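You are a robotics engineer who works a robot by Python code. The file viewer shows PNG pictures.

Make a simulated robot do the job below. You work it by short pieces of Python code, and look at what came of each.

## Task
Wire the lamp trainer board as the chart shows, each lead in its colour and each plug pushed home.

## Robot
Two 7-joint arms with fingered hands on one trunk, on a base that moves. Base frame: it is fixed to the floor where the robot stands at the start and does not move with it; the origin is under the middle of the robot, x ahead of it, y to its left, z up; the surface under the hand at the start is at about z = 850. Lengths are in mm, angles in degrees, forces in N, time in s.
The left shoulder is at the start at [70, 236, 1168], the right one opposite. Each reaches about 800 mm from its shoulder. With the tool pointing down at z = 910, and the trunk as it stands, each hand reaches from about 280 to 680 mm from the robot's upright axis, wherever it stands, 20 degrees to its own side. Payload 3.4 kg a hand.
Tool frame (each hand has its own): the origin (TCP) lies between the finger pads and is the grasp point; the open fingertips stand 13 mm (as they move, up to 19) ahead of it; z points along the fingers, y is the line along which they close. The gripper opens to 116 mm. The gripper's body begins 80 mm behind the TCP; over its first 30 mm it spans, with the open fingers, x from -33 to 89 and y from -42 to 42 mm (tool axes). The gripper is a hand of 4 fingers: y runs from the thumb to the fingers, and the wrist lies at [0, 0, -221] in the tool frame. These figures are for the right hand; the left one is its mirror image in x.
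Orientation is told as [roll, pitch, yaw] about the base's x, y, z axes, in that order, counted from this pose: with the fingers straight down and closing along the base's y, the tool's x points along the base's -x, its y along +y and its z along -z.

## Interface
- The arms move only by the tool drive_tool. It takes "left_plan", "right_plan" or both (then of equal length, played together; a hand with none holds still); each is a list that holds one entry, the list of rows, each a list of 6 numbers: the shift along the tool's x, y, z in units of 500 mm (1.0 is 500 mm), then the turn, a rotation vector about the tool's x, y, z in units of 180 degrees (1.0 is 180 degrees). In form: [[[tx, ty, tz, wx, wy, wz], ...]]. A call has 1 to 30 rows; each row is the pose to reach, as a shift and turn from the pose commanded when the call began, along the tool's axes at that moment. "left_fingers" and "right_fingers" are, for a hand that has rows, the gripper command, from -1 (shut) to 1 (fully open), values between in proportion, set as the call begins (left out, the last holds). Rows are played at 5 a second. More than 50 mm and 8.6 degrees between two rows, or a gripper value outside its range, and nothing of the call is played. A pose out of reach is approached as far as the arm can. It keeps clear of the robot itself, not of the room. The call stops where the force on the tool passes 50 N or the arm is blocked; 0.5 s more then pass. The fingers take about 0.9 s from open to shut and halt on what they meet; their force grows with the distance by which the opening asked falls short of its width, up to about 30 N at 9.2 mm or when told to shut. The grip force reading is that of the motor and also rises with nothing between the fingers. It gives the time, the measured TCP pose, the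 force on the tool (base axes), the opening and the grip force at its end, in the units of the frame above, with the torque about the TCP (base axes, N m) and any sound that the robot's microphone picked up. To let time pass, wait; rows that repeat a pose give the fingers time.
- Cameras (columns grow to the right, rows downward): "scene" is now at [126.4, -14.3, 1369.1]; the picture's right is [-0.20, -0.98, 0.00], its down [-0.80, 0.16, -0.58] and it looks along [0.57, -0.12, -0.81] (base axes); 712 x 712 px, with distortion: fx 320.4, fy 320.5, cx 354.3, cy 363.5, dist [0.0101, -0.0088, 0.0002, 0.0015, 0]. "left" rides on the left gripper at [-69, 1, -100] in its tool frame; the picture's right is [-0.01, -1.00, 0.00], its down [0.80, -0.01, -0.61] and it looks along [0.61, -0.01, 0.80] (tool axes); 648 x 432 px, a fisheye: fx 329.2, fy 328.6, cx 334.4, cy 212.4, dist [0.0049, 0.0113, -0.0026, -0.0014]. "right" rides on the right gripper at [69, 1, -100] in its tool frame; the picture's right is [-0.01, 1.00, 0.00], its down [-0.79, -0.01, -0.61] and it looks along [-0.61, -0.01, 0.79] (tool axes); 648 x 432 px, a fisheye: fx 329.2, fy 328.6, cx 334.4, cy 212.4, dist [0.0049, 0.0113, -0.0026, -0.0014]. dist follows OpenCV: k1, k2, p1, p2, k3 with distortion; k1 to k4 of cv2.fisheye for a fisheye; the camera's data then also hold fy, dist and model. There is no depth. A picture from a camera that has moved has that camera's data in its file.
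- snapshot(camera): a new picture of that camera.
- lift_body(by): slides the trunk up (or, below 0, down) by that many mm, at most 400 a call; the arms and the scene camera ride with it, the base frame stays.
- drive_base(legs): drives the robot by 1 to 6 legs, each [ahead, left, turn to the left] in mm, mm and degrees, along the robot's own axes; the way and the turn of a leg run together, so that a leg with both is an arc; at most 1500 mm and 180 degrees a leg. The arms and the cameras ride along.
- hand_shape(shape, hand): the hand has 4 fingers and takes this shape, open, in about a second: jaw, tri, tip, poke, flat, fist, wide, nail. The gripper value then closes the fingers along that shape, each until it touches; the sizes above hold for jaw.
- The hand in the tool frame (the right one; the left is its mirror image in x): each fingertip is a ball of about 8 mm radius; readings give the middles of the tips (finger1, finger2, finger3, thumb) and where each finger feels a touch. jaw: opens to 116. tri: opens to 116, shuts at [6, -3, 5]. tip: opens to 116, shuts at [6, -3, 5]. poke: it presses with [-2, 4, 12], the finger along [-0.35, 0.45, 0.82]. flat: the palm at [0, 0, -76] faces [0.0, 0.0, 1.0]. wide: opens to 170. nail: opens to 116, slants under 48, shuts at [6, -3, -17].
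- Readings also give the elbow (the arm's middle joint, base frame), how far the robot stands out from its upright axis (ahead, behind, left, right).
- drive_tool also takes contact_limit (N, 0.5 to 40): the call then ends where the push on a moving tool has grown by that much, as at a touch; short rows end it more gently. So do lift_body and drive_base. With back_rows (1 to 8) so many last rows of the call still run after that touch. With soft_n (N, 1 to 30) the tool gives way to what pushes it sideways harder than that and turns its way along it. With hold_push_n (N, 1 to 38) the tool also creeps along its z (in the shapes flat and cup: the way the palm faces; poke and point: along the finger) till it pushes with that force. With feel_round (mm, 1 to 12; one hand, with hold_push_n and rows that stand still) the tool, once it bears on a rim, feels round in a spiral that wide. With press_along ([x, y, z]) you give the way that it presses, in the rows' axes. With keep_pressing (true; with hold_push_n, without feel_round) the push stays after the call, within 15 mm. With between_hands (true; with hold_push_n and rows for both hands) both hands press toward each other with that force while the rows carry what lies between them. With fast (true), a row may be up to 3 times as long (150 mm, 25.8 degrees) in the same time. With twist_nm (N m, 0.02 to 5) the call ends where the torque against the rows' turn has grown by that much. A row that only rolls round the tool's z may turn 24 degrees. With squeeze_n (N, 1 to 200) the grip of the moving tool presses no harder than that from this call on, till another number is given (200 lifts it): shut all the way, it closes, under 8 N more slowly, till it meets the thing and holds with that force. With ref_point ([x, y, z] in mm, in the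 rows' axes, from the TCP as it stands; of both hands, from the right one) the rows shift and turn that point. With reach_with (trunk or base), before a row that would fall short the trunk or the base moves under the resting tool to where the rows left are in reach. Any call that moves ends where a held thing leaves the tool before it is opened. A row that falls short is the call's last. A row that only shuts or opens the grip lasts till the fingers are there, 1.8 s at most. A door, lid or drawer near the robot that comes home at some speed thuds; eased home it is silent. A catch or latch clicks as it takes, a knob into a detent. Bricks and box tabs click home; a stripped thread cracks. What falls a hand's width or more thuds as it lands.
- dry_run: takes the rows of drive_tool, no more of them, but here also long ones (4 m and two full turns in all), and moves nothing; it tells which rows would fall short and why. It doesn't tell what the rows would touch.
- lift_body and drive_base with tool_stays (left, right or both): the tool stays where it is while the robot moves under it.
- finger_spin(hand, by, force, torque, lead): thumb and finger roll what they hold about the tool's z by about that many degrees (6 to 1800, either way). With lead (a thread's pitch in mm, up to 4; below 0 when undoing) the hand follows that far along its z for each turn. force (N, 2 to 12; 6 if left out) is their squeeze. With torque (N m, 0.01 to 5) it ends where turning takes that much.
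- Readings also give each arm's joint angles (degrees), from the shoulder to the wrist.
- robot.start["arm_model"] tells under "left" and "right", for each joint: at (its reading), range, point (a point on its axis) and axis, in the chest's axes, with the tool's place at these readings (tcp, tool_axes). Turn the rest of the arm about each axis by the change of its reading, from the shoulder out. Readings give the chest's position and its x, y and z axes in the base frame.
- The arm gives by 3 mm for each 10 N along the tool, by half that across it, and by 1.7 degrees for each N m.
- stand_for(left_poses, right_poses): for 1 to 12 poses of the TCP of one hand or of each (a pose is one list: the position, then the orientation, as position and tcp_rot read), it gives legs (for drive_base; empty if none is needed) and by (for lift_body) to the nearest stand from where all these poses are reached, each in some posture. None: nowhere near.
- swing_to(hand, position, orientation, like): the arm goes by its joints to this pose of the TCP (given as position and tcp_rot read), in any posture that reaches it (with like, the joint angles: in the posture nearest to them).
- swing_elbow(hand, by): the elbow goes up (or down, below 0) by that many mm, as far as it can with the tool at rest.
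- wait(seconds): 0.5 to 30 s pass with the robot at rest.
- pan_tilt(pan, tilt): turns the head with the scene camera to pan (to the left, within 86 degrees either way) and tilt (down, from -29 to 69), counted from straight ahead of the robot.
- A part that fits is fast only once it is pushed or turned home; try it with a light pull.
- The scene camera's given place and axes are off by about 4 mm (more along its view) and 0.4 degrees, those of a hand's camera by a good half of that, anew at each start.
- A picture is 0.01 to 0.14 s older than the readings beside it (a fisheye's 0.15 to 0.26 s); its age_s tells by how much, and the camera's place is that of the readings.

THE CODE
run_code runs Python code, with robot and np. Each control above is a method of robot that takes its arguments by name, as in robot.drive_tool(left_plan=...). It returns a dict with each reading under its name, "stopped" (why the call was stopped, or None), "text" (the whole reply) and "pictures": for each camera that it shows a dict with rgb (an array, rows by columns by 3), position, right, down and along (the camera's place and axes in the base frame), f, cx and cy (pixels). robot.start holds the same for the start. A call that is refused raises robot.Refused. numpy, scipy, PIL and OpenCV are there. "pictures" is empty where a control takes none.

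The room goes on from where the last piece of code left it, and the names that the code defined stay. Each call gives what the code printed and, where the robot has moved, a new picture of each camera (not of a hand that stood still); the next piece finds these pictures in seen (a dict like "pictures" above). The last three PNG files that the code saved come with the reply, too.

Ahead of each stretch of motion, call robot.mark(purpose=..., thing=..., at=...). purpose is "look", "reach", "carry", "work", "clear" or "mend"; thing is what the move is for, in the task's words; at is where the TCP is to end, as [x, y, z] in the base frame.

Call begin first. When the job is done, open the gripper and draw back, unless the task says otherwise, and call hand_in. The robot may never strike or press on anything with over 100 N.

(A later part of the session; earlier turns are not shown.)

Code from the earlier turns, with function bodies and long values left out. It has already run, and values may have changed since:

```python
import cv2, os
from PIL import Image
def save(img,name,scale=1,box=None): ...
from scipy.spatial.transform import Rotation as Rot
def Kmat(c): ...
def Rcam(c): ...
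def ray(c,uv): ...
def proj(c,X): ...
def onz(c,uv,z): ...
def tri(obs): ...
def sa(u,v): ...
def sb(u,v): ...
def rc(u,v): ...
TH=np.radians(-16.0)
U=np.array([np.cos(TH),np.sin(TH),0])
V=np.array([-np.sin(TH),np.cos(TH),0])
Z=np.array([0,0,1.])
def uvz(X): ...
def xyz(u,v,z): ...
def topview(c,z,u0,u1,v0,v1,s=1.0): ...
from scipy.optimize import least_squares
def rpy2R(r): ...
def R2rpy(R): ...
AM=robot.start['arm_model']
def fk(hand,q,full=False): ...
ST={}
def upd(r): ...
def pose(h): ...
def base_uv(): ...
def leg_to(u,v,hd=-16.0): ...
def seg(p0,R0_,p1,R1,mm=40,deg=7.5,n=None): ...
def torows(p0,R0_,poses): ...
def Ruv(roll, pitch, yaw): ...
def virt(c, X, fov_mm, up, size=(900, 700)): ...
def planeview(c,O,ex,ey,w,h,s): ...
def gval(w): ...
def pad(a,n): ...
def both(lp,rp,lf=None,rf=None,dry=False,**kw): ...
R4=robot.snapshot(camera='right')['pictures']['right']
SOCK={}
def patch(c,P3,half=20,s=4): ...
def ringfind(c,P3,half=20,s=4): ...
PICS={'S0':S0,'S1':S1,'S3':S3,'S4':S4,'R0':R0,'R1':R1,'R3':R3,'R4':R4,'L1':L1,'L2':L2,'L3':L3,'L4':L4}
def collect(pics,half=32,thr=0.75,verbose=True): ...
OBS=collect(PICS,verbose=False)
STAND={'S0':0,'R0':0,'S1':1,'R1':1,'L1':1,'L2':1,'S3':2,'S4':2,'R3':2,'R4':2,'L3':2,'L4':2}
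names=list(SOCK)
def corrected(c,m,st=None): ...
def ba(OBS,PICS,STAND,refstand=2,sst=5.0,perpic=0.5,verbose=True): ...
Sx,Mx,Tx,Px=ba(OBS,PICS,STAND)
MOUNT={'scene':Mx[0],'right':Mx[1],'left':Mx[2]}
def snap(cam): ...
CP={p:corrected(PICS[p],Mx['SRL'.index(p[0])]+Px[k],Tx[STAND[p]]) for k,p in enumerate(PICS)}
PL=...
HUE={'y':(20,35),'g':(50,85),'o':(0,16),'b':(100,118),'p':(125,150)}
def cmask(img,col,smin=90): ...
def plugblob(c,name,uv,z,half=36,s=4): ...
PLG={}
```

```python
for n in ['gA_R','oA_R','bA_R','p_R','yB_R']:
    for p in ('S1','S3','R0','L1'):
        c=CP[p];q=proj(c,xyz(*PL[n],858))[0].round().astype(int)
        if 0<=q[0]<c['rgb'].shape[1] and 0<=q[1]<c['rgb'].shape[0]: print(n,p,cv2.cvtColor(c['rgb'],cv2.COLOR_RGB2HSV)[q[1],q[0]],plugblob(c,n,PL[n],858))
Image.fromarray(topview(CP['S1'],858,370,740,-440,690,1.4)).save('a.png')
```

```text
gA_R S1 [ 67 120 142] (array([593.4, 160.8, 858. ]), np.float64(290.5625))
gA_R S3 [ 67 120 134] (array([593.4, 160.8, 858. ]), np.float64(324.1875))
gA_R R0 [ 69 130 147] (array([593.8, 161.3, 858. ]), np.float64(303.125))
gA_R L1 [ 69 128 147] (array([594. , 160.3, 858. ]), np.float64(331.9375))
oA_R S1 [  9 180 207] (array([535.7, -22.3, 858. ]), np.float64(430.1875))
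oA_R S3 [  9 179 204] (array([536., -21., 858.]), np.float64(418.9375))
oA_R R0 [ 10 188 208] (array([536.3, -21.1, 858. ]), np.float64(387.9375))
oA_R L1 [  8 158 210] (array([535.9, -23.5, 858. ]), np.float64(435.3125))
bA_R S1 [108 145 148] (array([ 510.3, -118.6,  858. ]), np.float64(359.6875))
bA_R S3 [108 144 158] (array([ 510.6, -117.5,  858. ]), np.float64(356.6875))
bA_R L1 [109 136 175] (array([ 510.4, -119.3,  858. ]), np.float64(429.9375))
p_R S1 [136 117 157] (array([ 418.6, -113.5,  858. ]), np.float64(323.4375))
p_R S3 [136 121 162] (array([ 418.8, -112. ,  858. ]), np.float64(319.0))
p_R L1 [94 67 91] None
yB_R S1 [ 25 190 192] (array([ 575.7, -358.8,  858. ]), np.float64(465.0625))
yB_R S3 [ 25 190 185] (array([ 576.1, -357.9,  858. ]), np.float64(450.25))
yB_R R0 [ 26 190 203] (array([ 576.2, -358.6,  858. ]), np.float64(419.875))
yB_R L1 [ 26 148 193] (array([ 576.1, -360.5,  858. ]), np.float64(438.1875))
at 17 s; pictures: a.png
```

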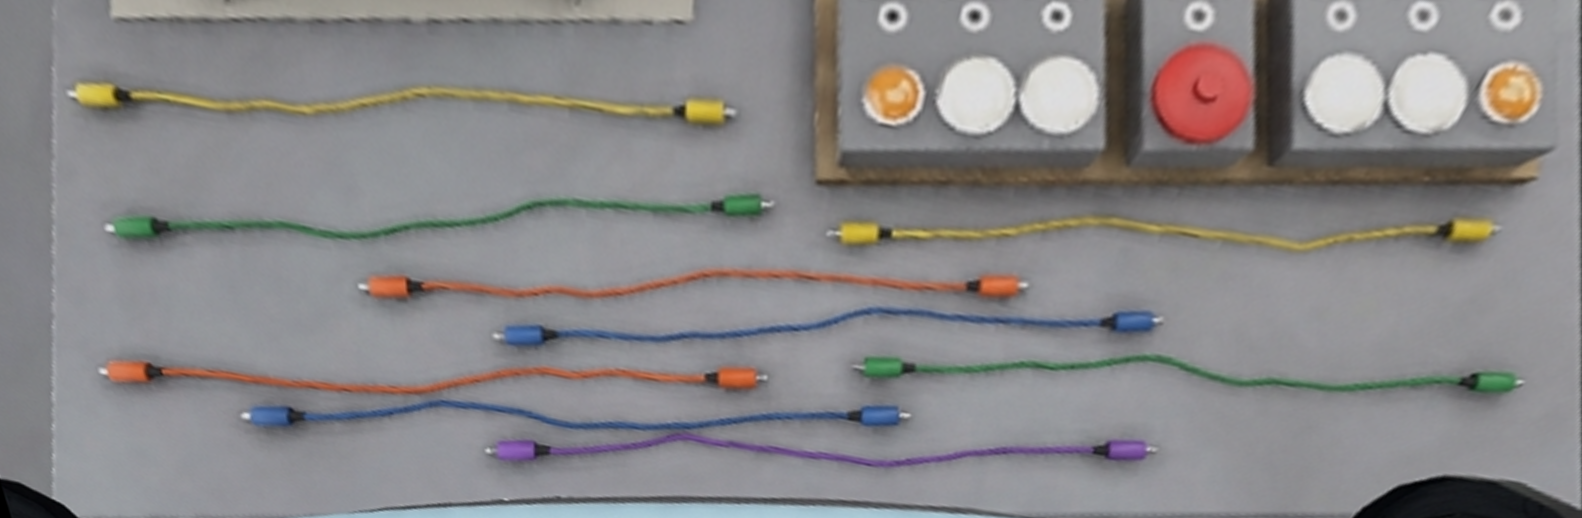

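```python
for n,uv in PL.items():
    obs=[];tag=[]
    for p,c in CP.items():
        X=xyz(uv[0],uv[1],860);q=proj(c,X)[0];H,W=c['rgb'].shape[:2]
        if not(15<q[0]<W-15 and 15<q[1]<H-15) or (X-c['position'])@c['along']<0: continue
        b=plugblob(c,n,uv,858)
        if b is None or not 230<b[1]<900: continue
        obs.append((c,proj(c,xyz(*b[0]))[0]));tag.append(p)
    while len(obs)>2:
        X,e=tri(obs)
        if max(e)<0.8: break
        i=int(np.argmax(e));obs.pop(i);tag.pop(i)
    X,e=tri(obs);PLG[n]=uvz(X);print(n,uvz(X),tag,np.round(e,1))
# IK in table axes: base=(u,v,heading rel.), chest height zc
def chestT(base,zc):
    R=Rot.from_euler('z',TH+np.radians(base[2] if len(base)>2 else 0)).as_matrix();return xyz(base[0],base[1],zc)+R@np.array([4.,0,0]),R
def ik(h,p,R,base,zc,q0,elb=None):
    cp,cR=chestT(base,zc);pc=cR.T@(p-cp);Rc=cR.T@R;rg=np.array(AM[h]['range'])
    def res(q):
        a,b=fk(h,q);return np.r_[(a-pc),200*Rot.from_matrix(Rc.T@b).as_rotvec(),0.01*(q-q0)]
    f=least_squares(res,np.clip(q0,rg[:,0]+.1,rg[:,1]-.1),bounds=(rg[:,0],rg[:,1]))
    a,b,pts=fk(h,f.x,True)
    return f.x,np.linalg.norm(f.fun[:6]),uvz(cp+cR@pts[3])
def sgn(h): return 1. if h=='right' else -1.
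def Rhold(h,pdir,up,a):
    # pdir: pin direction; up: direction (perp. to the pin) toward the camera side; a: angle of the pin from the camera-side axis
    a=np.radians(a);z=np.sin(a)*pdir-np.cos(a)*up;x=(np.cos(a)*pdir+np.sin(a)*up)*sgn(h)
    return np.stack([x,np.cross(z,x),z],1)
def GB(h): return np.array([-19.*sgn(h),0,4.5])
def sweep(h,p,R,base,zc):
    # all elbow places: closed-form on the swivel circle, solved by least squares
    cp,cR=chestT(base,zc);pc=cR.T@(p-cp);Rc=cR.T@R;S=np.array(AM[h]['point'][1]);W=pc-221.4*Rc[:,2];D=np.linalg.norm(W-S)
    out=[]
    if D>579: return D,out
    n=(W-S)/D;l=(275**2-304.8**2+D*D)/(2*D);rad=np.sqrt(275**2-l*l);e1=-Z+n*n[2];e1/=np.linalg.norm(e1);e2=np.cross(n,e1)*(1 if h=='left' else -1)
    for ang in range(-180,180,30):
        E=S+n*l+rad*(np.cos(np.radians(ang))*e1+np.sin(np.radians(ang))*e2);f=(W-E)/304.8
        out.append((ang,uvz(cp+cR@E).round().tolist(),round(np.degrees(np.arccos(f@Rc[:,2])))))
    return D,out
h='right';R=Rhold(h,-V,Z,73);p=xyz(*PLG['gB_R'])-R@GB(h)
for b in [(250,-140),(250,0),(150,-140)]:
    D,o=sweep(h,p,R,b,1210);print(b,round(D));[print('  ',x) for x in o]
```

```text
yA_L [673.1 621.  855.4] ['S1', 'R0', 'L1'] [0.3 0.1 0.2]
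yA_R [660.6 187.4 858.1] ['S0', 'S1', 'S3', 'S4', 'R0', 'L1', 'L3'] [0.1 0.2 0.2 0.3 0.5 0.5 0.5]
gA_L [578.2 593.5 856.2] ['S1', 'L1'] [0.2 0.1]
gA_R [593.7 160.7 857.7] ['S0', 'S1', 'S3', 'S4', 'R0', 'L1', 'L3'] [0.1 0.1 0.3 0.  0.5 0.3 0.4]
oA_L [535.9 411.4 857. ] ['S0', 'S1', 'R0', 'L1', 'L4'] [0.2 0.4 0.3 0.4 0.5]
oA_R [536.  -21.7 859.5] ['S0', 'S1', 'S3', 'S4', 'R0', 'R4', 'L1', 'L4'] [0.2 0.3 0.3 0.2 0.4 0.6 0.4 0.4]
bA_L [501.  314.8 858.5] ['S0', 'S1', 'R0', 'L1', 'L2'] [0.2 0.4 0.4 0.5 0.2]
bA_R [ 510.8 -118.2  858.5] ['S0', 'S1', 'S3', 'S4', 'L1', 'L2', 'L4'] [0.2 0.3 0.5 0.6 0.2 0.7 0.3]
oB_L [474.9 597.6 856.8] ['S0', 'S1', 'L1', 'L2', 'L4'] [0.4 0.7 0.4 0.7 0.7]
oB_R [470.5 164.5 859.1] ['S0', 'S1', 'S3', 'S4', 'R0', 'L1'] [0.2 0.3 0.3 0.1 0.5 0.3]
bB_L [443.2 495.9 856.9] ['S0', 'S1', 'L1', 'L2', 'L4'] [0.4 0.8 0.1 0.4 0.6]
bB_R [443.1  62.9 859.3] ['S0', 'S1', 'S3', 'S4'] [0.1 0.1 0.2 0.3]
p_L [419.2 320.1 858. ] ['S0', 'S1', 'R0', 'L1', 'L2'] [0.2 0.5 0.5 0.1 0.4]
p_R [ 418.5 -112.3  859.8] ['S0', 'S1', 'S3', 'S4'] [0.2 0.3 0.2 0.2]
yB_L [573.5  76.6 859.4] ['S0', 'S1', 'S3', 'S4', 'R0'] [0.2 0.2 0.1 0.2 0.3]
yB_R [ 575.5 -357.1  860. ] ['S0', 'S1', 'S3', 'S4', 'R0', 'R4'] [0.2 0.2 0.1 0.  0.2 0.7]
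gB_L [478.2  59.7 857.8] ['S0', 'S1', 'S3', 'S4', 'L4'] [0.4 0.4 0.5 0.4 0.4]
gB_R [ 467.5 -375.4  857.4] ['S0', 'S3', 'S4', 'L1', 'L2', 'L3'] [0.4 0.2 0.3 0.3 0.4 0.2]
(250, -140) 372
   (-180, [476.0, -153.0, 1246.0], 71)
   (-150, [373.0, -107.0, 1225.0], 63)
   (-120, [273.0, -109.0, 1169.0], 67)
   (-90, [203.0, -157.0, 1093.0], 80)
   (-60, [182.0, -240.0, 1016.0], 99)
   (-30, [215.0, -334.0, 960.0], 121)
   (0, [294.0, -415.0, 939.0], 142)
   (30, [397.0, -461.0, 960.0], 156)
   (60, [497.0, -459.0, 1016.0], 148)
   (90, [567.0, -410.0, 1093.0], 129)
   (120, [588.0, -328.0, 1169.0], 107)
   (150, [555.0, -233.0, 1225.0], 87)
(250, 0) 314
   (-180, [567.0, -116.0, 1225.0], 65)
   (-150, [489.0, -19.0, 1209.0], 45)
   (-120, [382.0, 27.0, 1162.0], 35)
   (-90, [275.0, 11.0, 1099.0], 45)
   (-60, [196.0, -63.0, 1036.0], 66)
   (-30, [167.0, -176.0, 990.0], 89)
   (0, [195.0, -298.0, 973.0], 113)
   (30, [273.0, -394.0, 990.0], 132)
   (60, [380.0, -441.0, 1036.0], 141)
   (90, [487.0, -425.0, 1099.0], 132)
   (120, [566.0, -350.0, 1162.0], 112)
   (150, [595.0, -237.0, 1209.0], 88)
(150, -140) 422
   (-180, [428.0, -199.0, 1242.0], 80)
   (-150, [350.0, -134.0, 1221.0], 69)
   (-120, [268.0, -109.0, 1165.0], 67)
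   (-90, [203.0, -130.0, 1089.0], 76)
   (-60, [172.0, -192.0, 1012.0], 91)
   (-30, [184.0, -277.0, 956.0], 110)
   (0, [236.0, -363.0, 936.0], 129)
   (30, [313.0, -427.0, 956.0], 144)
   (60, [396.0, -453.0, 1012.0], 147)
   (90, [461.0, -432.0, 1089.0], 134)
   (120, [492.0, -370.0, 1165.0], 115)
   (150, [480.0, -285.0, 1221.0], 96)
at 17 s; pictures: none, as the robot has not moved
```

```python
# finger geometry from the right hand's own picture (opening 33.6)
c=CP['R4'];pT,RT=pose('right')
c=corrected(R4,MOUNT['right'])
def totool(c,uv,x,pT,RT):
    d=RT.T@ray(c,uv);o=RT.T@(c['position']-pT);return o+d*(x-o[0])/d[0]
print('cam in tool',RT.T@(c['position']-pT))
for n,uv,x in [('f1tip',(405,146),19),('f1dip',(436,165),19),('f1knuck',(526,200),29),('f1base',(505,365),19),('thtip',(260,147),19),('thdip',(230,166),19),('thkn',(150,215),19),('thbase',(163,365),19),('f2tip',(393,226),-19),('f2dip',(420,250),-19),('f3tip',(272,227),-19),('f3dip',(243,253),-19)]:
    print(n,totool(c,uv,x,pT,RT))
im=cv2.resize(c['rgb'],None,fx=2.2,fy=2.2,interpolation=cv2.INTER_CUBIC)
for t in ST['right_fingertips']:
    X=pT+RT@np.array(t);q=proj(c,X)[0];rr=329*8/np.linalg.norm(X-c['position'])
    cv2.circle(im,tuple(int(v) for v in (q+.5)*2.2),int(rr*2.2),(255,0,0),1)
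Image.fromarray(im).save('a.png')
rng=np.random.default_rng(0)
def postures(h,p,R,base,zc,n=25):
    rg=np.array(AM[h]['range']);out=[]
    for i in range(n):
        q,e,el=ik(h,p,R,base,zc,rng.uniform(rg[:,0],rg[:,1]))
        if e<1: out.append((q,el))
    return out
h='right';R=Rhold(h,-V,Z,73);p=xyz(*PLG['gB_R'])-R@GB(h)
for q,el in sorted(postures(h,p,R,(230,-158),1340),key=lambda t:t[0][2]): print(q.round(),el.round())
```

```text
cam in tool [ 68.8   2.6 -99. ]
f1tip [19.  26.7  4.3]
f1dip [19.  34.5 -9.2]
f1knuck [ 29.   47.1 -42.6]
f1base [ 19.   31.3 -77.3]
thtip [ 19.  -24.3   4.5]
thdip [ 19.  -31.8  -8.7]
thkn [ 19.  -49.2 -34.5]
thbase [ 19.  -27.6 -77.1]
f2tip [-19.   26.2   6.2]
f2dip [-19.   34.9  -8.6]
f3tip [-19.  -24.7   6. ]
f3dip [-19.  -34.   -9.8]
[  56.   -3. -138.   76.   76. -115.  -75.] [ 514. -362. 1170.]
[  56.   -3. -138.   76. -104.  115.  105.] [ 514. -362. 1170.]
[ -16.  -10.  -32.   76.  -76. -115. -146.] [ 252. -333. 1076.]
[ -16.  -10.  -32.   76.  -76. -115. -146.] [ 252. -333. 1076.]
[-16. -10. -32.  76. 104. 115.  34.] [ 252. -333. 1076.]
[-19. -16. -25.  76.  95. 108.  33.] [ 240. -307. 1086.]
at 17 s; pictures: a.png
```

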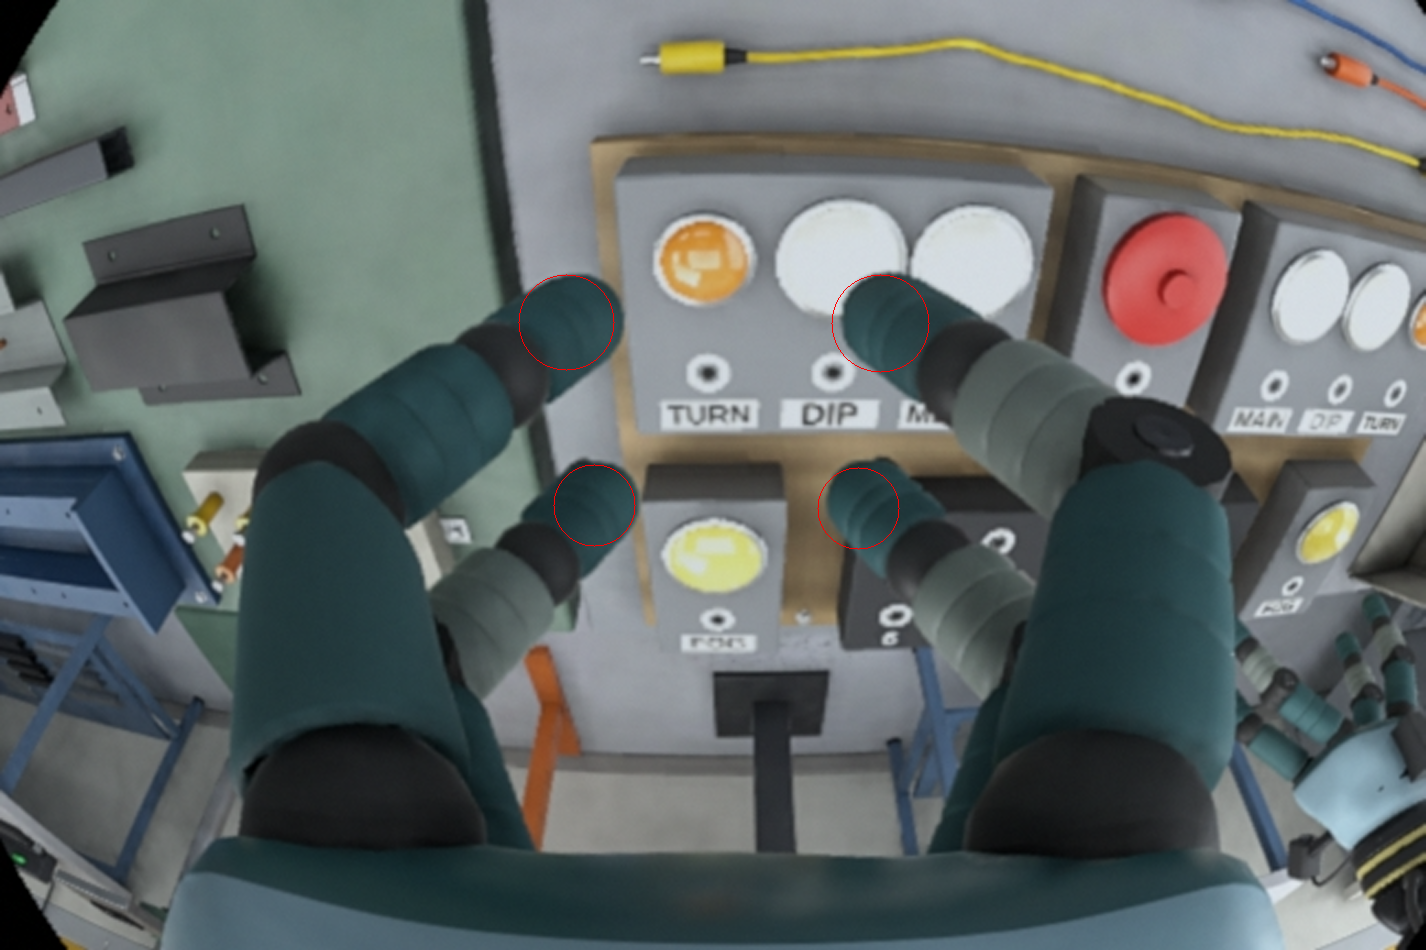

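```python
def ik_sw(h,p,R,base,zc,ang,q0):
    cp,cR=chestT(base,zc);pc=cR.T@(p-cp);Rc=cR.T@R;S=np.array(AM[h]['point'][1]);W=pc-221.4*Rc[:,2];D=np.linalg.norm(W-S)
    if D>579: return None
    n=(W-S)/D;l=(275**2-304.8**2+D*D)/(2*D);rad=np.sqrt(275**2-l*l);e1=-Z+n*n[2];e1/=np.linalg.norm(e1);e2=np.cross(n,e1)*(1 if h=='left' else -1)
    E=S+n*l+rad*(np.cos(np.radians(ang))*e1+np.sin(np.radians(ang))*e2)
    def res(q):
        a,b,pts=fk(h,q,True);return np.r_[(a-pc),200*Rot.from_matrix(Rc.T@b).as_rotvec(),0.3*(pts[3]-E),1e-3*(q-q0)]
    f=least_squares(res,q0);q=f.x;q=(q+180)%360-180;rg=np.array(AM[h]['range'])
    return q,float(np.min(np.minimum(q-rg[:,0],rg[:,1]-q))),uvz(cp+cR@E)
A_=75
h='right';R=Rhold(h,-V,Z,A_);p=xyz(*PLG['gB_R'])-R@GB(h)
for b,zc in [((200,-20),1300),((200,50),1300),((200,50),1220),((120,20),1260)]:
    print(b,zc);q0=np.array([40,10,-60,90,-70,-90,-90.])
    for qq in (np.array([40,10,-60,90,-70,-90,-90.]),np.array([40,10,-60,90,110,90,90.])):
      for ang in (-30,0,30,60,90,120,150,180):
        o=ik_sw(h,p,R,b,zc,ang,qq)
        if o and o[1]>0: print('  ',ang,o[0].round(),round(o[1]),o[2].round())
```

```text
(200, -20) 1300
   -30 [ -25.  -14.   -5.   97.  -90.  -89. -163.] 9 [ 186. -188. 1048.]
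   0 [ -19.    9.  -24.   97.  -68. -110. -159.] 5 [ 208. -287. 1034.]
   120 [  69.   19. -145.   97.   67. -111.  -76.] 2 [ 509. -331. 1185.]
   -30 [-25. -14.  -5.  97.  90.  89.  17.] 9 [ 186. -188. 1048.]
   0 [-19.   9. -24.  97. 112. 110.  21.] 5 [ 208. -287. 1034.]
   120 [  69.   19. -145.   97. -113.  111.  103.] 2 [ 509. -331. 1185.]
(200, 50) 1300
   -30 [ -23.  -21.   12.  100.  -94.  -71. -166.] 2 [ 195.  -94. 1052.]
   0 [ -25.    3.   -6.  100.  -74.  -93. -164.] 8 [ 184. -197. 1039.]
   30 [ -18.   26.  -27.  100.  -51. -112. -154.] 3 [ 219. -294. 1052.]
   120 [  65.   37. -138.  100.   48. -114.  -86.] 1 [ 468. -338. 1183.]
   -30 [-23. -21.  12. 100.  86.  71.  14.] 2 [ 195.  -94. 1052.]
   0 [-25.   3.  -6. 100. 106.  93.  16.] 22 [ 184. -197. 1039.]
   30 [-18.  26. -26. 100. 129. 112.  26.] 3 [ 219. -294. 1052.]
   120 [  65.   37. -138.  100. -132.  114.   94.] 1 [ 468. -338. 1183.]
(200, 50) 1220
   0 [-28.   3.  -6. 118. 105.  97.   2.] 18 [ 167. -199.  966.]
(120, 20) 1260
   120 [  74.   31. -136.   95.   55. -115.  -95.] 0 [ 420. -342. 1176.]
   -30 [-10. -21.   8.  95.  85.  79.   5.] 2 [ 173. -121. 1003.]
   0 [-10.   2. -11.  95. 106. 100.   7.] 15 [ 173. -220.  986.]
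   120 [  74.   31. -136.   95. -125.  115.   85.] 0 [ 420. -342. 1176.]
at 17 s; pictures: none, as the robot has not moved
```

```python
h='right';R=Rhold(h,V,Z,A_);p=xyz(*PLG['gB_L'])-R@GB(h)
for b,zc in [((220,-150),1210),((220,-150),1300),((220,0),1260),((150,-50),1260)]:
    print(b,zc)
    for qq in (np.array([60,50,-70,100,-70,50,-90.]),):
      for ang in (0,30,60,90,120):
        o=ik_sw(h,p,R,b,zc,ang,qq)
        if o: print('  ',ang,o[0].round(),round(o[1]),o[2].round())
def cdir(az): return np.cos(np.radians(az))*U+np.sin(np.radians(az))*V
def inspose(h,name,az,dz=0,a=None):
    R=Rhold(h,-Z,cdir(az),a or A_);return xyz(*SOCK[name])+Z*(21+dz)-R@GB(h),R
for name in ('7','3','LDIP'):
  for az in (90,45,0,-45,-90,-135):
    p,R=inspose('right',name,az)
    o=ik_sw('right',p,R,(280,-100),1260,60,np.array([90,40,-80,80,-80,80,-25-az]))
    print(name,az,(o[0].round(),round(o[1]),o[2].round()) if o else None)
```

```text
(220, -150) 1210
   0 [  -5.    6.  -51.  102. -118.   44. -155.] 17 [ 287. -391.  935.]
   30 [  17.   17.  -73.  102. -113.   23. -138.] 34 [ 379. -441.  956.]
   60 [  43.   19.  -99.  102. -162.    5.  -67.] 2 [ 470. -449. 1011.]
   90 [  66.   10. -122.  102.  -67.  -20. -141.] 25 [ 535. -412. 1087.]
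   120 [  84.   -6. -141.  102.  -63.  -41. -122.] 6 [ 557. -340. 1163.]
(220, -150) 1300
   0 [ -3.   3. -51.  82. -99.  38. 180.] -8 [ 296. -380. 1025.]
   30 [ 16.  13. -76.  82. -73.  19. 177.] -5 [ 372. -419. 1040.]
   60 [  37.   13. -102.   82. -158.   -9.  -76.] 6 [ 449. -421. 1078.]
   90 [  56.    4. -127.   82.  -97.  -25. -115.] 20 [ 508. -384. 1132.]
   120 [  69.  -11. -148.   82.  -75.  -44. -113.] -1 [ 531. -320. 1185.]
(220, 0) 1260
   0 [ -24.   10.  -22.  108. -103.   65.  179.] -7 [ 206. -274. 1001.]
   30 [  -9.   32.  -43.  108.  -85.   42. -179.] -7 [ 272. -363. 1017.]
   60 [ 18.  44. -77. 108. -52.  21. 165.] 7 [ 365. -408. 1059.]
   90 [  53.   41. -117.  108. -140.  -17.  -90.] 24 [ 461. -398. 1116.]
   120 [  76.   24. -146.  108.  -99.  -38. -115.] 1 [ 533. -334. 1174.]
(150, -50) 1260
   0 [  -7.    4.  -27.   94. -105.   63. -177.] -5 [ 211. -291.  985.]
   30 [   7.   22.  -50.   94.  -84.   42. -175.] -3 [ 272. -367. 1002.]
   60 [ 30.  32. -80.  94. -49.  23. 170.] 2 [ 350. -405. 1049.]
   90 [  56.   29. -113.   94. -150.  -19.  -71.] 14 [ 425. -396. 1112.]
   120 [  76.   15. -140.   94. -104.  -36.  -98.] 7 [ 476. -340. 1176.]
7 90 (array([  71.,  -11.,  -67.,   22., -134.,   91., -148.]), 12, array([ 603., -257., 1188.]))
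7 45 None
7 0 None
7 -45 None
7 -90 (array([  62.,   19.,  -60.,   55., -109.,   83.,   28.]), 32, array([ 594., -400., 1149.]))
7 -135 (array([  56.,   26.,  -60.,   76., -122.,   79.,   86.]), 36, array([ 571., -432., 1127.]))
3 90 (array([  65.,   -5.,  -70.,   50., -132.,  101., -131.]), 14, array([ 600., -287., 1155.]))
3 45 None
3 0 None
3 -45 (array([  65.,    9.,  -64.,   49., -108.,   92.,  -10.]), 23, array([ 604., -354., 1156.]))
3 -90 (array([  57.,   22.,  -62.,   75., -112.,   84.,   44.]), 31, array([ 578., -418., 1128.]))
3 -135 (array([  53.,   26.,  -64.,   90., -126.,   82.,   99.]), 33, array([ 563., -434., 1115.]))
LDIP 90 (array([  46.,   34.,  -62.,  106., -132.,  112., -122.]), 3, array([ 534., -469., 1104.]))
LDIP 45 (array([  50.,   32.,  -59.,   93., -122.,  112.,  -85.]), 3, array([ 548., -459., 1113.]))
LDIP 0 (array([  48.,   36.,  -54.,   89., -113.,  108.,  -47.]), 7, array([ 538., -476., 1116.]))
LDIP -45 (array([  40.,   44.,  -45.,   96., -108.,  100.,   -7.]), 15, array([ 503., -510., 1111.]))
LDIP -90 (array([  25.,   51.,  -34.,  110., -112.,   90.,   38.]), 25, array([ 452., -537., 1102.]))
LDIP -135 (array([  16.,   53.,  -31.,  123., -125.,   85.,   90.]), 21, array([ 422., -547., 1098.]))
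at 17 s; pictures: none, as the robot has not moved
```

```python
def gridview(c,z,u0,u1,v0,v1,s=2.0,step=50):
    im=topview(c,z,u0,u1,v0,v1,s).copy()
    for u in range(int(np.ceil(u0/step))*step,int(u1),step):
        y=int((u1-u)*s);cv2.line(im,(0,y),(8,y),(255,0,0),1);cv2.putText(im,str(u),(10,y+4),0,0.4,(255,0,0),1)
        for v in range(int(np.ceil(v0/step))*step,int(v1),step): cv2.drawMarker(im,(int((v1-v)*s),y),(255,0,255),0,5)
    for v in range(int(np.ceil(v0/step))*step,int(v1),step):
        x=int((v1-v)*s);cv2.putText(im,str(v),(x-14,12),0,0.4,(255,0,0),1)
    return im
Image.fromarray(gridview(CP['S3'],901,560,930,-440,140,2.5)).save('a.png')
print('horn top',uvz(tri([(CP['S0'],sa(573,371)),(CP['R0'],rc(523,236))])[0]))
print('turn top',uvz(tri([(CP['S0'],sa(181,362)),(CP['R0'],rc(874,316))])[0]))
print('chart corner',uvz(tri([(CP['S0'],sb(967,124)),(CP['S1'],(272,336))])[0]))
print('gusset foot',uvz(onz(CP['S0'],sb(902,550),853)),uvz(onz(CP['S0'],sb(557,530),853)))
print('gusset top',uvz(tri([(CP['S0'],sb(855,205)),(CP['S1'],(234,351))])[0]))
print('plate',uvz(onz(CP['S0'],sb(1019,571),853)),uvz(onz(CP['S0'],sb(436,537),853)))
```

```text
horn top [ 650.5 -146.2  917. ]
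turn top [651.   57.3 907.7]
chart corner [ 763.4  193.9 1116.4]
gusset foot [743.2 279.7 853. ] [743.5 528.6 853. ]
gusset top [ 789.6  273.6 1061.7]
plate [728.3 194.1 853. ] [728.8 610.3 853. ]
at 17 s; pictures: a.png
```

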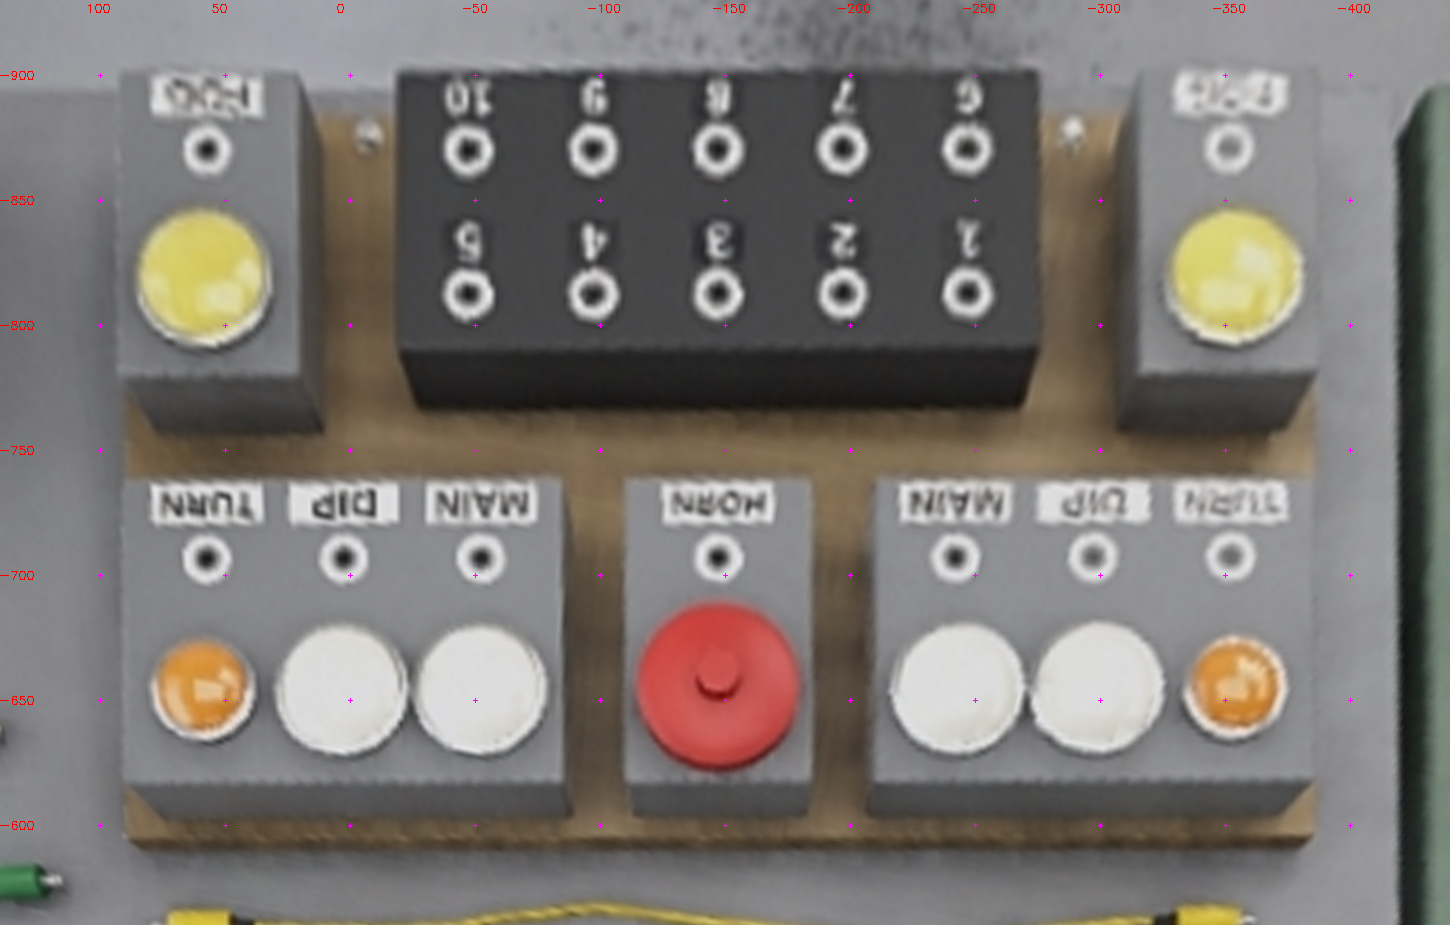

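```python
from scipy.interpolate import PchipInterpolator
TZ=851.0;HOLD=21.0
def Rst(h,az,phi):
    f=np.radians(phi);c=cdir(az);return Rhold(h,-Z*np.cos(f)+c*np.sin(f),c*np.cos(f)+Z*np.sin(f),A_)
def st2pose(h,s):
    R=Rst(h,s[3],s[4]);return xyz(*s[:3])-R@GB(h),R
def state(h,p=None,R=None):
    if p is None: p,R=pose(h)
    G=uvz(p+R@GB(h));y=uvz(R[:,1])*sgn(h);az=np.degrees(np.arctan2(y[1],y[0]))+90
    a=np.radians(A_);pd=R@np.array([np.cos(a)*sgn(h),0,np.sin(a)]);phi=np.degrees(np.arctan2(pd@cdir(az),-pd[2]))
    return np.r_[G,az,phi]
def near_az(az,ref): return az+360*np.round((ref-az)/360)
def cur(h,ref=None):
    s=state(h)
    if ref is None: ref=(-(ST[h+'_joint angles'][6]+35))*sgn(h)
    s[3]=near_az(s[3],ref);return s
def spath(h,way,mm=40,deg=8.0,n=None,ease=0.25):
    W=np.array(way,float)
    d=np.maximum(np.linalg.norm(np.diff(W[:,:3],axis=0),axis=1)/mm,np.linalg.norm(np.diff(W[:,3:],axis=0),axis=1)/deg)+1e-3
    t=np.r_[0,np.cumsum(d)];f=PchipInterpolator(t,W) if len(W)>2 else (lambda x:W[0]+np.outer(np.atleast_1d(x)/t[-1],W[1]-W[0]))
    tt=np.linspace(0,t[-1],300);Q=f(tt);PS=[st2pose(h,q) for q in Q]
    dl=[max(np.linalg.norm(b[0]-a[0])/mm,np.degrees(np.arccos(np.clip((np.trace(a[1].T@b[1])-1)/2,-1,1)))/deg)+1e-9 for a,b in zip(PS,PS[1:])]
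    L=np.r_[0,np.cumsum(dl)]
    if n is None: n=max(1,int(np.ceil(L[-1]+ (0.6 if L[-1]>2 else 0))))
    w=np.ones(n)
    if n>3 and n-L[-1]>=0.6: w[-1]=0.5
    x=np.cumsum(w)/w.sum()*L[-1]
    return [st2pose(h,q) for q in f(np.interp(x,L,tt))]
def handspheres(h,w):
    out=[];yt=w/2+8;yk=np.interp(w,[0,14,34,116],[40,43,47,57])
    for x in (19,-19):
        for s in (1,-1):
            T=np.array([x,s*yt,4.5]);K=np.array([x,s*yk,-41]);B=np.array([x,s*29,-77]);nm='A' if x>0 else 'B'
            for t in np.linspace(0,1,8): out.append((*(T+(K-T)*t),8+3*t*t,nm+('tip' if t==0 else 'fin')))
            for t in np.linspace(0,1,5)[1:]: out.append((*(K+(B-K)*t),11.5,nm+'prox'))
    for x in (-18,0,18):
        for y in (-27,0,27):
            for z in (-92,-110): out.append((x,y,z,15,'palm'))
    for z in (-135,-160,-185): out.append((0,0,z,36,'neck'))
    out.append((0,0,-221,62,'wrist'))
    for x,z in((72,-96),(72,-115),(50,-110)): out.append((x,0,z,18,'cam'))
    C=np.array([o[:3] for o in out],float);C[:,0]*=sgn(h)
    return C,np.array([o[3] for o in out]),[o[4] for o in out]
BOX={'table':(367,915,-440,655,800,TZ),'bench':(360,930,-1500,-450,800,TZ+2),'plate':(608,910,-402,106,800,866),'hlR':(617,739,-85,90,800,901),'horn':(617,739,-184,-110,800,901),'hlL':(617,739,-385,-209,800,901),
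 'fuse':(790,903,-276,-18,800,901),'fogR':(780,903,21,93,800,901),'fogL':(780,903,-387,-315,800,901),'standplate':(728,915,194,610,800,855)}
CYL={'hornb':(651,-147,33,913),'hornk':(651,-147,9,918),'fR':(817,58,27,910),'fL':(817,-352,27,910)}
for v in (58,3,-52,-242,-297,-352): CYL['lamp%d'%v]=(651,v,26,909)
DONE={};LYING=dict(PLG)
def sdbox(Q,b):
    c=np.array([(b[0]+b[1])/2,(b[2]+b[3])/2,(b[4]+b[5])/2]);e=np.array([(b[1]-b[0])/2,(b[3]-b[2])/2,(b[5]-b[4])/2]);d=np.abs(Q-c)-e
    return np.linalg.norm(np.maximum(d,0),axis=1)+np.minimum(d.max(1),0)
def sdcyl(Q,c):
    d=np.stack([np.hypot(Q[:,0]-c[0],Q[:,1]-c[1])-c[2],Q[:,2]-c[3]],1);return np.linalg.norm(np.maximum(d,0),axis=1)+np.minimum(d.max(1),0)
_a=np.linspace(0,1,14)
CHART=np.array([[763+(912-763)*t,v,1116-(1116-852)*t] for t in _a for v in np.linspace(194,612,22)]+[[743+(790-743)*t+s*(1-t)*160,v,853+(1062-853)*t] for t in _a for s in np.linspace(0,1,8) for v in (278,529)])
UVM=np.stack([U,V,Z],1)
def scene_d(Q,skip=()):
    D={k:sdbox(Q,b) for k,b in BOX.items()};D.update({k:sdcyl(Q,c) for k,c in CYL.items()})
    for k in DONE: D['plug'+k]=np.minimum(sdcyl(Q,(*SOCK[k][:2],7,930)),sdcyl(Q,(*SOCK[k][:2],4,945)))
    for k,P3 in LYING.items(): D[k]=np.hypot(np.hypot(Q[:,0]-P3[0],Q[:,2]-858),np.maximum(np.abs(Q[:,1]-P3[1])-10,0))-7
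    D['chart']=np.linalg.norm(Q[:,None]-CHART[None],axis=2).min(1)-6
    return {k:v for k,v in D.items() if k not in skip}
def clear(h,poses,w,skip=(),top=4):
    C,r_,nm=handspheres(h,w);best={}
    for i,(p,R) in enumerate(poses):
        Q=(p+C@R.T)@UVM
        for k,d in scene_d(Q,skip).items():
            d=d-r_;j=int(np.argmin(d))
            if k not in best or d[j]<best[k][0]: best[k]=(round(float(d[j]),1),k,nm[j],i)
    return sorted(best.values())[:top]
def handgap(lp,rp,w=20):
    Cl,rl,nl=handspheres('left',w);Cr,rr,nr=handspheres('right',w);best=(1e9,)
    for i,((p,R),(p2,R2)) in enumerate(zip(lp,rp)):
        d=np.linalg.norm((p+Cl@R.T)[:,None]-(p2+Cr@R2.T)[None],axis=2)-rl[:,None]-rr[None];a,b=np.unravel_index(np.argmin(d),d.shape)
        if d[a,b]<best[0]: best=(round(float(d[a,b])),nl[a],nr[b],i)
    return best
def follow(h,poses,base=None,zc=None,every=1):
    if base is None: b=base_uv();base=(b[0],b[1],b[2]+16)
    if zc is None: zc=ST['chest position'][2]
    q=np.array(ST[h+'_joint angles'],float);out=[]
    for p,R in poses[::every]+[poses[-1]]:
        q,e,el=ik(h,p,R,base,zc,q);out.append((q,e,el))
    rg=np.array(AM[h]['range'])
    return 'end q %s elbow %s maxerr %.1f min margin %.0f low elbow %.0f'%(out[-1][0].round(),out[-1][2].round(),max(o[1] for o in out),min(np.min(np.minimum(o[0]-rg[:,0],rg[:,1]-o[0])) for o in out),min(o[2][2] for o in out))
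sl,sr=cur('left'),cur('right');print(sl,sr)
for h in('left','right'): print(st2pose(h,cur(h))[0]-pose(h)[0],np.abs(st2pose(h,cur(h))[1]-pose(h)[1]).max())
```

```text
[830.6   3.6 959.9   0.   15.2] [ 636.8 -341.  1074.5 -179.9   15.1]
[0. 0. 0.] 1.1102230246251565e-16
[-0. -0.  0.] 0.0017453257076118617
at 17 s; pictures: none, as the robot has not moved
```

```python
OFF=HOLD-14.5
g=PLG['gB_L']
wr=[sr,[570,-230,1040,-40,20],[500,-70,965,72,55],[g[0],g[1]-OFF-22,900,90,90]]
wl=[sl,[730,40,1015,-25,18],[600,130,1030,-65,32],[520,235,1010,-90,48]]
rp=spath('right',wr,deg=13);lp=spath('left',wl,n=len(rp));print(len(rp))
print(clear('right',rp,22),clear('left',lp,116),handgap(lp,rp,40))
print(follow('right',rp));print(follow('left',lp))
print(both(lp,rp,dry=True))
```

```text
24
[(34.7, 'gB_L', 'Btip', 23), (34.9, 'bB_R', 'Btip', 23), (37.4, 'oA_R', 'Bfin', 23), (41.0, 'table', 'Btip', 23)] [(53.3, 'fR', 'Btip', 0), (62.3, 'fogR', 'Btip', 0), (62.3, 'fuse', 'Btip', 0), (86.9, 'hlR', 'Btip', 1)] (171, 'Atip', 'Atip', 22)
end q [  40.   30.  -96.  120. -164.   13.  -68.] elbow [ 485. -484. 1017.] maxerr 4.8 min margin 0 low elbow 1017
end q [  98.  119.  -95.  126.  -59.   89. -172.] elbow [ 216.  353. 1193.] maxerr 0.0 min margin 0 low elbow 1193
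right hand would fall short: row 15, 16, 17, 18, 19, 20, 21 (row 15: joint 1, 7 at its end (1 is at the shoulder); short by 7.0 mm and 119.0 degrees; another posture of the arm reaches the last pose; with reach_with the robot looks for a place from which the rows are in reach)
left fingertips at the last pose, as now bent (base frame): [[620.0, 35.0, 1031.0], [628.0, 66.0, 1011.0], [501.0, 102.0, 1011.0], [493.0, 72.0, 1032.0]]
right fingertips at the last pose, as now bent (base frame): [[496.0, -99.0, 939.0], [494.0, -109.0, 902.0], [446.0, -95.0, 902.0], [448.0, -84.0, 938.0]]
at 17 s; pictures: scene
```

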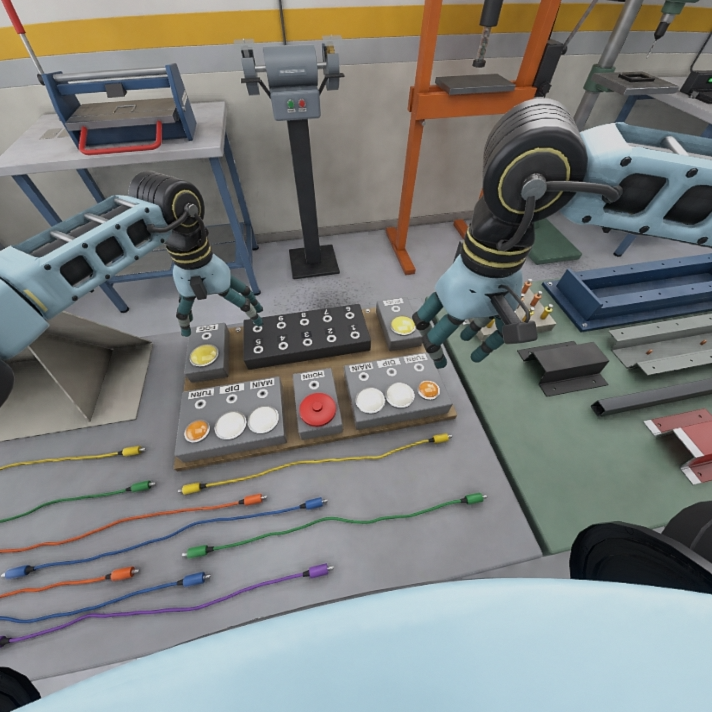

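```python
def track(h,q0,q1,n=30,Wt=np.ones(7)):
    p0,R0_=fk(h,q0);p1,R1_=fk(h,q1);q=np.array(q0,float);rg=np.array(AM[h]['range'])
    for p,R in seg(p0,R0_,p1,R1_,n=n):
        qq=q.copy()
        f=least_squares(lambda x:np.r_[fk(h,x)[0]-p,200*Rot.from_matrix(R.T@fk(h,x)[1]).as_rotvec(),0.01*Wt*(x-qq)],np.clip(q,rg[:,0]+.01,rg[:,1]-.01),bounds=(rg[:,0],rg[:,1]));q=f.x
    return q
for h,a,b in [('left',[100.3,51.5,-72,93.1,-81.4,115.5,-45.5],[97.2,29,-85.1,50.1,-95.9,87.3,-68.9]),('left',[97.2,29,-85.1,50.1,-95.9,87.3,-68.9],[86.7,20.7,-88.2,58.6,-93.2,88.6,-52.2]),('right',[115.4,30.6,-84.7,64.6,-77.1,115.4,127.9],[117.5,62,-100.8,127.6,-71.7,93.1,154.8])]:
    print(b,track(h,a,b))
q=np.array(ST['right_joint angles'],float);b=base_uv()
for i,(p,R) in enumerate(rp):
    q,e,el=ik('right',p,R,(b[0],b[1],0.3),1210,q);print(i+1,q.round(),round(e,1),el.round())
```

```text
[97.2, 29, -85.1, 50.1, -95.9, 87.3, -68.9] [  94.5   28.7  -79.1   50.1 -100.8   89.4  -69.2]
[86.7, 20.7, -88.2, 58.6, -93.2, 88.6, -52.2] [ 86.7  20.7 -88.3  58.6 -93.1  88.6 -52.2]
[117.5, 62, -100.8, 127.6, -71.7, 93.1, 154.8] [104.2  62.4 -86.6 127.6 -75.   98.6 156.4]
1 [ 117.   63. -100.  128.  -72.   93.  142.] 0.0 [ 462. -602. 1273.]
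2 [116.  62. -99. 129. -72.  93. 131.] 0.0 [ 464. -601. 1273.]
3 [115.  62. -99. 130. -72.  93. 120.] 0.0 [ 467. -599. 1272.]
4 [114.  61. -98. 130. -72.  93. 108.] 0.0 [ 472. -596. 1272.]
5 [113.  59. -97. 130. -73.  93.  98.] 0.0 [ 479. -591. 1272.]
6 [112.  57. -97. 131. -73.  93.  87.] 0.0 [ 487. -585. 1273.]
7 [111.  54. -96. 131. -74.  93.  77.] 0.0 [ 497. -578. 1274.]
8 [110.  52. -96. 131. -75.  92.  67.] 0.0 [ 507. -568. 1274.]
9 [109.  49. -95. 131. -76.  92.  58.] 0.0 [ 518. -558. 1275.]
10 [108.  45. -95. 132. -77.  91.  49.] 0.0 [ 528. -546. 1275.]
11 [107.  42. -94. 132. -79.  90.  40.] 0.0 [ 538. -533. 1275.]
12 [107.  38. -94. 132. -81.  89.  31.] 0.0 [ 548. -519. 1276.]
13 [106.  35. -94. 133. -84.  88.  23.] 0.0 [ 557. -505. 1276.]
14 [106.  32. -94. 135. -87.  86.  15.] 0.0 [ 564. -492. 1276.]
15 [105.  29. -94. 137. -91.  84.   8.] 0.0 [ 569. -480. 1276.]
16 [105.  27. -95. 139. -96.  81.   1.] 0.0 [ 573. -470. 1275.]
17 [ 104.   26.  -96.  141. -102.   77.   -5.] 0.0 [ 577. -464. 1271.]
18 [ 103.   25.  -99.  144. -110.   72.  -12.] 0.0 [ 579. -461. 1265.]
19 [ 114.   21. -109.  144. -116.   55.  -13.] 4.5 [ 571. -443. 1311.]
20 [ 116.   17. -117.  144. -131.   43.  -10.] 4.9 [ 571. -428. 1318.]
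21 [ 104.   19. -120.  143. -154.   41.  -11.] 0.0 [ 587. -437. 1260.]
22 [  70.   30. -109.  137. -164.   38.  -38.] 0.0 [ 559. -483. 1118.]
23 [  45.   32.  -97.  127. -164.   23.  -63.] 0.0 [ 499. -492. 1034.]
24 [  40.   30.  -96.  120. -164.   13.  -68.] 0.0 [ 485. -484. 1017.]
at 17 s; pictures: none, as the robot has not moved
```

```python
def basenow(): b=base_uv();return (b[0],b[1],b[2]+16)
def jpath(h,q0,q1,base=None,zc=None,n=20):
    base=base or basenow();zc=zc or ST['chest position'][2];cp,cR=chestT(base,zc);out=[]
    for t in np.linspace(0,1,n+1):
        p,R=fk(h,np.array(q0)+(np.array(q1)-np.array(q0))*t);out.append((cp+cR@p,cR@R))
    return out
QF=np.array([56,4,-127,82,-97,-25,-115.])
pre=[g[0],g[1]-OFF-22,915,90,90];p,R=st2pose('right',pre)
for zc in (1260,1290):
  for ang in (75,90,100,110):
    for z in (915,859):
        pp,RR=st2pose('right',[pre[0],pre[1],z,90,90]);o=ik_sw('right',pp,RR,basenow(),zc,ang,QF);print(zc,ang,z,o[0].round(),round(o[1]),o[2].round())
q1=ik_sw('right',p,R,basenow(),1270,98,QF)[0]
jp=jpath('right',ST['right_joint angles'],q1,zc=1270)
for pp,RR in jp[::2]: print(uvz(pp).round(),uvz(pp-221*RR[:,2]).round())
print(clear('right',jp,34))
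```

```text
1260 75 915 [  56.   24. -115.  114.  -55.  -15. -167.] 5 [ 534. -460. 1104.]
1260 75 859 [  51.   21. -118.  103.  -86.  -16. -140.] 29 [ 522. -445. 1083.]
1260 90 915 [  68.   17. -127.  114.  -63.  -25. -149.] 20 [ 567. -431. 1144.]
1260 90 859 [  61.   14. -130.  103.  -79.  -27. -136.] 17 [ 554. -417. 1115.]
1260 100 915 [  75.   12. -134.  114.  -64.  -33. -142.] 13 [ 582. -406. 1170.]
1260 100 859 [  67.    9. -137.  103.  -75.  -34. -133.] 10 [ 570. -392. 1137.]
1260 110 915 [  81.    5. -139.  114.  -63.  -40. -136.] 8 [ 592. -378. 1195.]
1260 110 859 [  73.    2. -143.  103.  -71.  -41. -129.] 4 [ 580. -365. 1157.]
1290 75 915 [  53.   23. -117.  108.  -72.  -15. -152.] 20 [ 528. -453. 1123.]
1290 75 859 [  48.   19. -119.   96.  -99.  -18. -127.] 28 [ 514. -436. 1101.]
1290 90 915 [  64.   16. -129.  108.  -72.  -26. -142.] 18 [ 561. -424. 1158.]
1290 90 859 [  58.   12. -131.   96.  -87.  -28. -129.] 16 [ 545. -408. 1130.]
1290 100 915 [  71.   10. -135.  108.  -70.  -33. -137.] 12 [ 576. -399. 1182.]
1290 100 859 [  63.    7. -138.   96.  -81.  -35. -128.] 9 [ 560. -384. 1149.]
1290 110 915 [  76.    4. -141.  108.  -67.  -41. -132.] 6 [ 586. -371. 1205.]
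1290 110 859 [  68.    1. -145.   96.  -76.  -42. -125.] 2 [ 570. -358. 1167.]
[ 617. -337. 1141.] [ 616. -337. 1362.]
[ 619. -285. 1105.] [ 629. -316. 1323.]
[ 615. -234. 1072.] [ 636. -296. 1283.]
[ 605. -185. 1042.] [ 636. -277. 1240.]
[ 592. -140. 1016.] [ 630. -259. 1198.]
[576. -99. 993.] [ 617. -242. 1157.]
[558. -63. 974.] [ 599. -227. 1117.]
[539. -32. 959.] [ 575. -213. 1080.]
[519.  -5. 947.] [ 546. -201. 1047.]
[498.  16. 939.] [ 514. -190. 1017.]
[478.  32. 935.] [ 478. -182.  992.]
[(41.4, 'oA_R', 'Bfin', 18), (46.8, 'bB_R', 'Btip', 20), (49.2, 'hlR', 'Afin', 15), (49.9, 'gB_L', 'Btip', 20)]
at 17 s; pictures: none, as the robot has not moved
```

```python
def fl(a): return [float(x) for x in a]
def swing(h,s,like):
    p,R=st2pose(h,s);return upd(robot.swing_to(hand=h,position=fl(p),orientation=fl(R2rpy(R)),like=fl(like)))
def brief(r,hs=('left','right')):
    print('stopped',r['stopped'],'clock',r['clock'],'base',np.round(base_uv(),1),'chest z',ST['chest position'][2])
    for h in hs: print(h,cur(h),'F',uvz(ST[h+'_wrist_force']),'w',ST[h+'_gripper_width'],'g',ST[h+'_grasp_force'],'q',ST[h+'_joint angles'],'el',uvz(ST[h+'_elbow']).round(),'tips',ST[h+'_fingertips'])
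    for l in r['text'].split('\n'):
        k=l.split(':')[0]
        if not any(k.endswith(e) for e in('clock','_position','_tcp_rot','_wrist_force','_ft_torque','_width','_grasp_force','_shape','_fingertips','joint angles','_elbow','z of','(down, up)','heading','stands out','chest position','chest axes','tilt')): print('  >',l)
robot.mark(purpose='reach',thing='green lead, first plug',at=fl(st2pose('right',[g[0],g[1]-OFF,859,90,90])[0]))
r=upd(robot.lift_body(by=70))
q1=ik_sw('right',p,R,basenow(),ST['chest position'][2],92,QF)[0];print(q1)
r=swing('right',pre,q1);brief(r)
```

```text
[  66.9   15.2 -129.5  110.2  -68.9  -27.3 -143.4]
stopped None clock 23.1 base [ 253.1 -136.4  -15.7] chest z 1281.8
left [ 830.5    5.1 1030.3   -0.    15.2] F [-0.5  0.6  0.6] w 115.8 g 0.2 q [86.7, 20.8, -88.6, 58.7, -93.0, 88.3, -52.2] el [ 588.  165. 1267.] tips [[-19.1, 65.9, 5.3], [19.0, 65.3, 4.5], [19.1, -65.4, 5.1], [-19.3, -66.1, 4.9]]
right [477.4  31.3 915.9  89.8  90. ] F [-0.3 -0.3  0.4] w 34.2 g 0.0 q [66.4, 14.8, -128.9, 109.8, -68.1, -27.0, -144.7] el [ 565. -423. 1156.] tips [[19.1, 24.7, 3.6], [-20.0, 24.6, 4.4], [-18.7, -25.4, 4.2], [19.2, -25.4, 4.8]]
at 23 s; pictures: scene, right, left
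```

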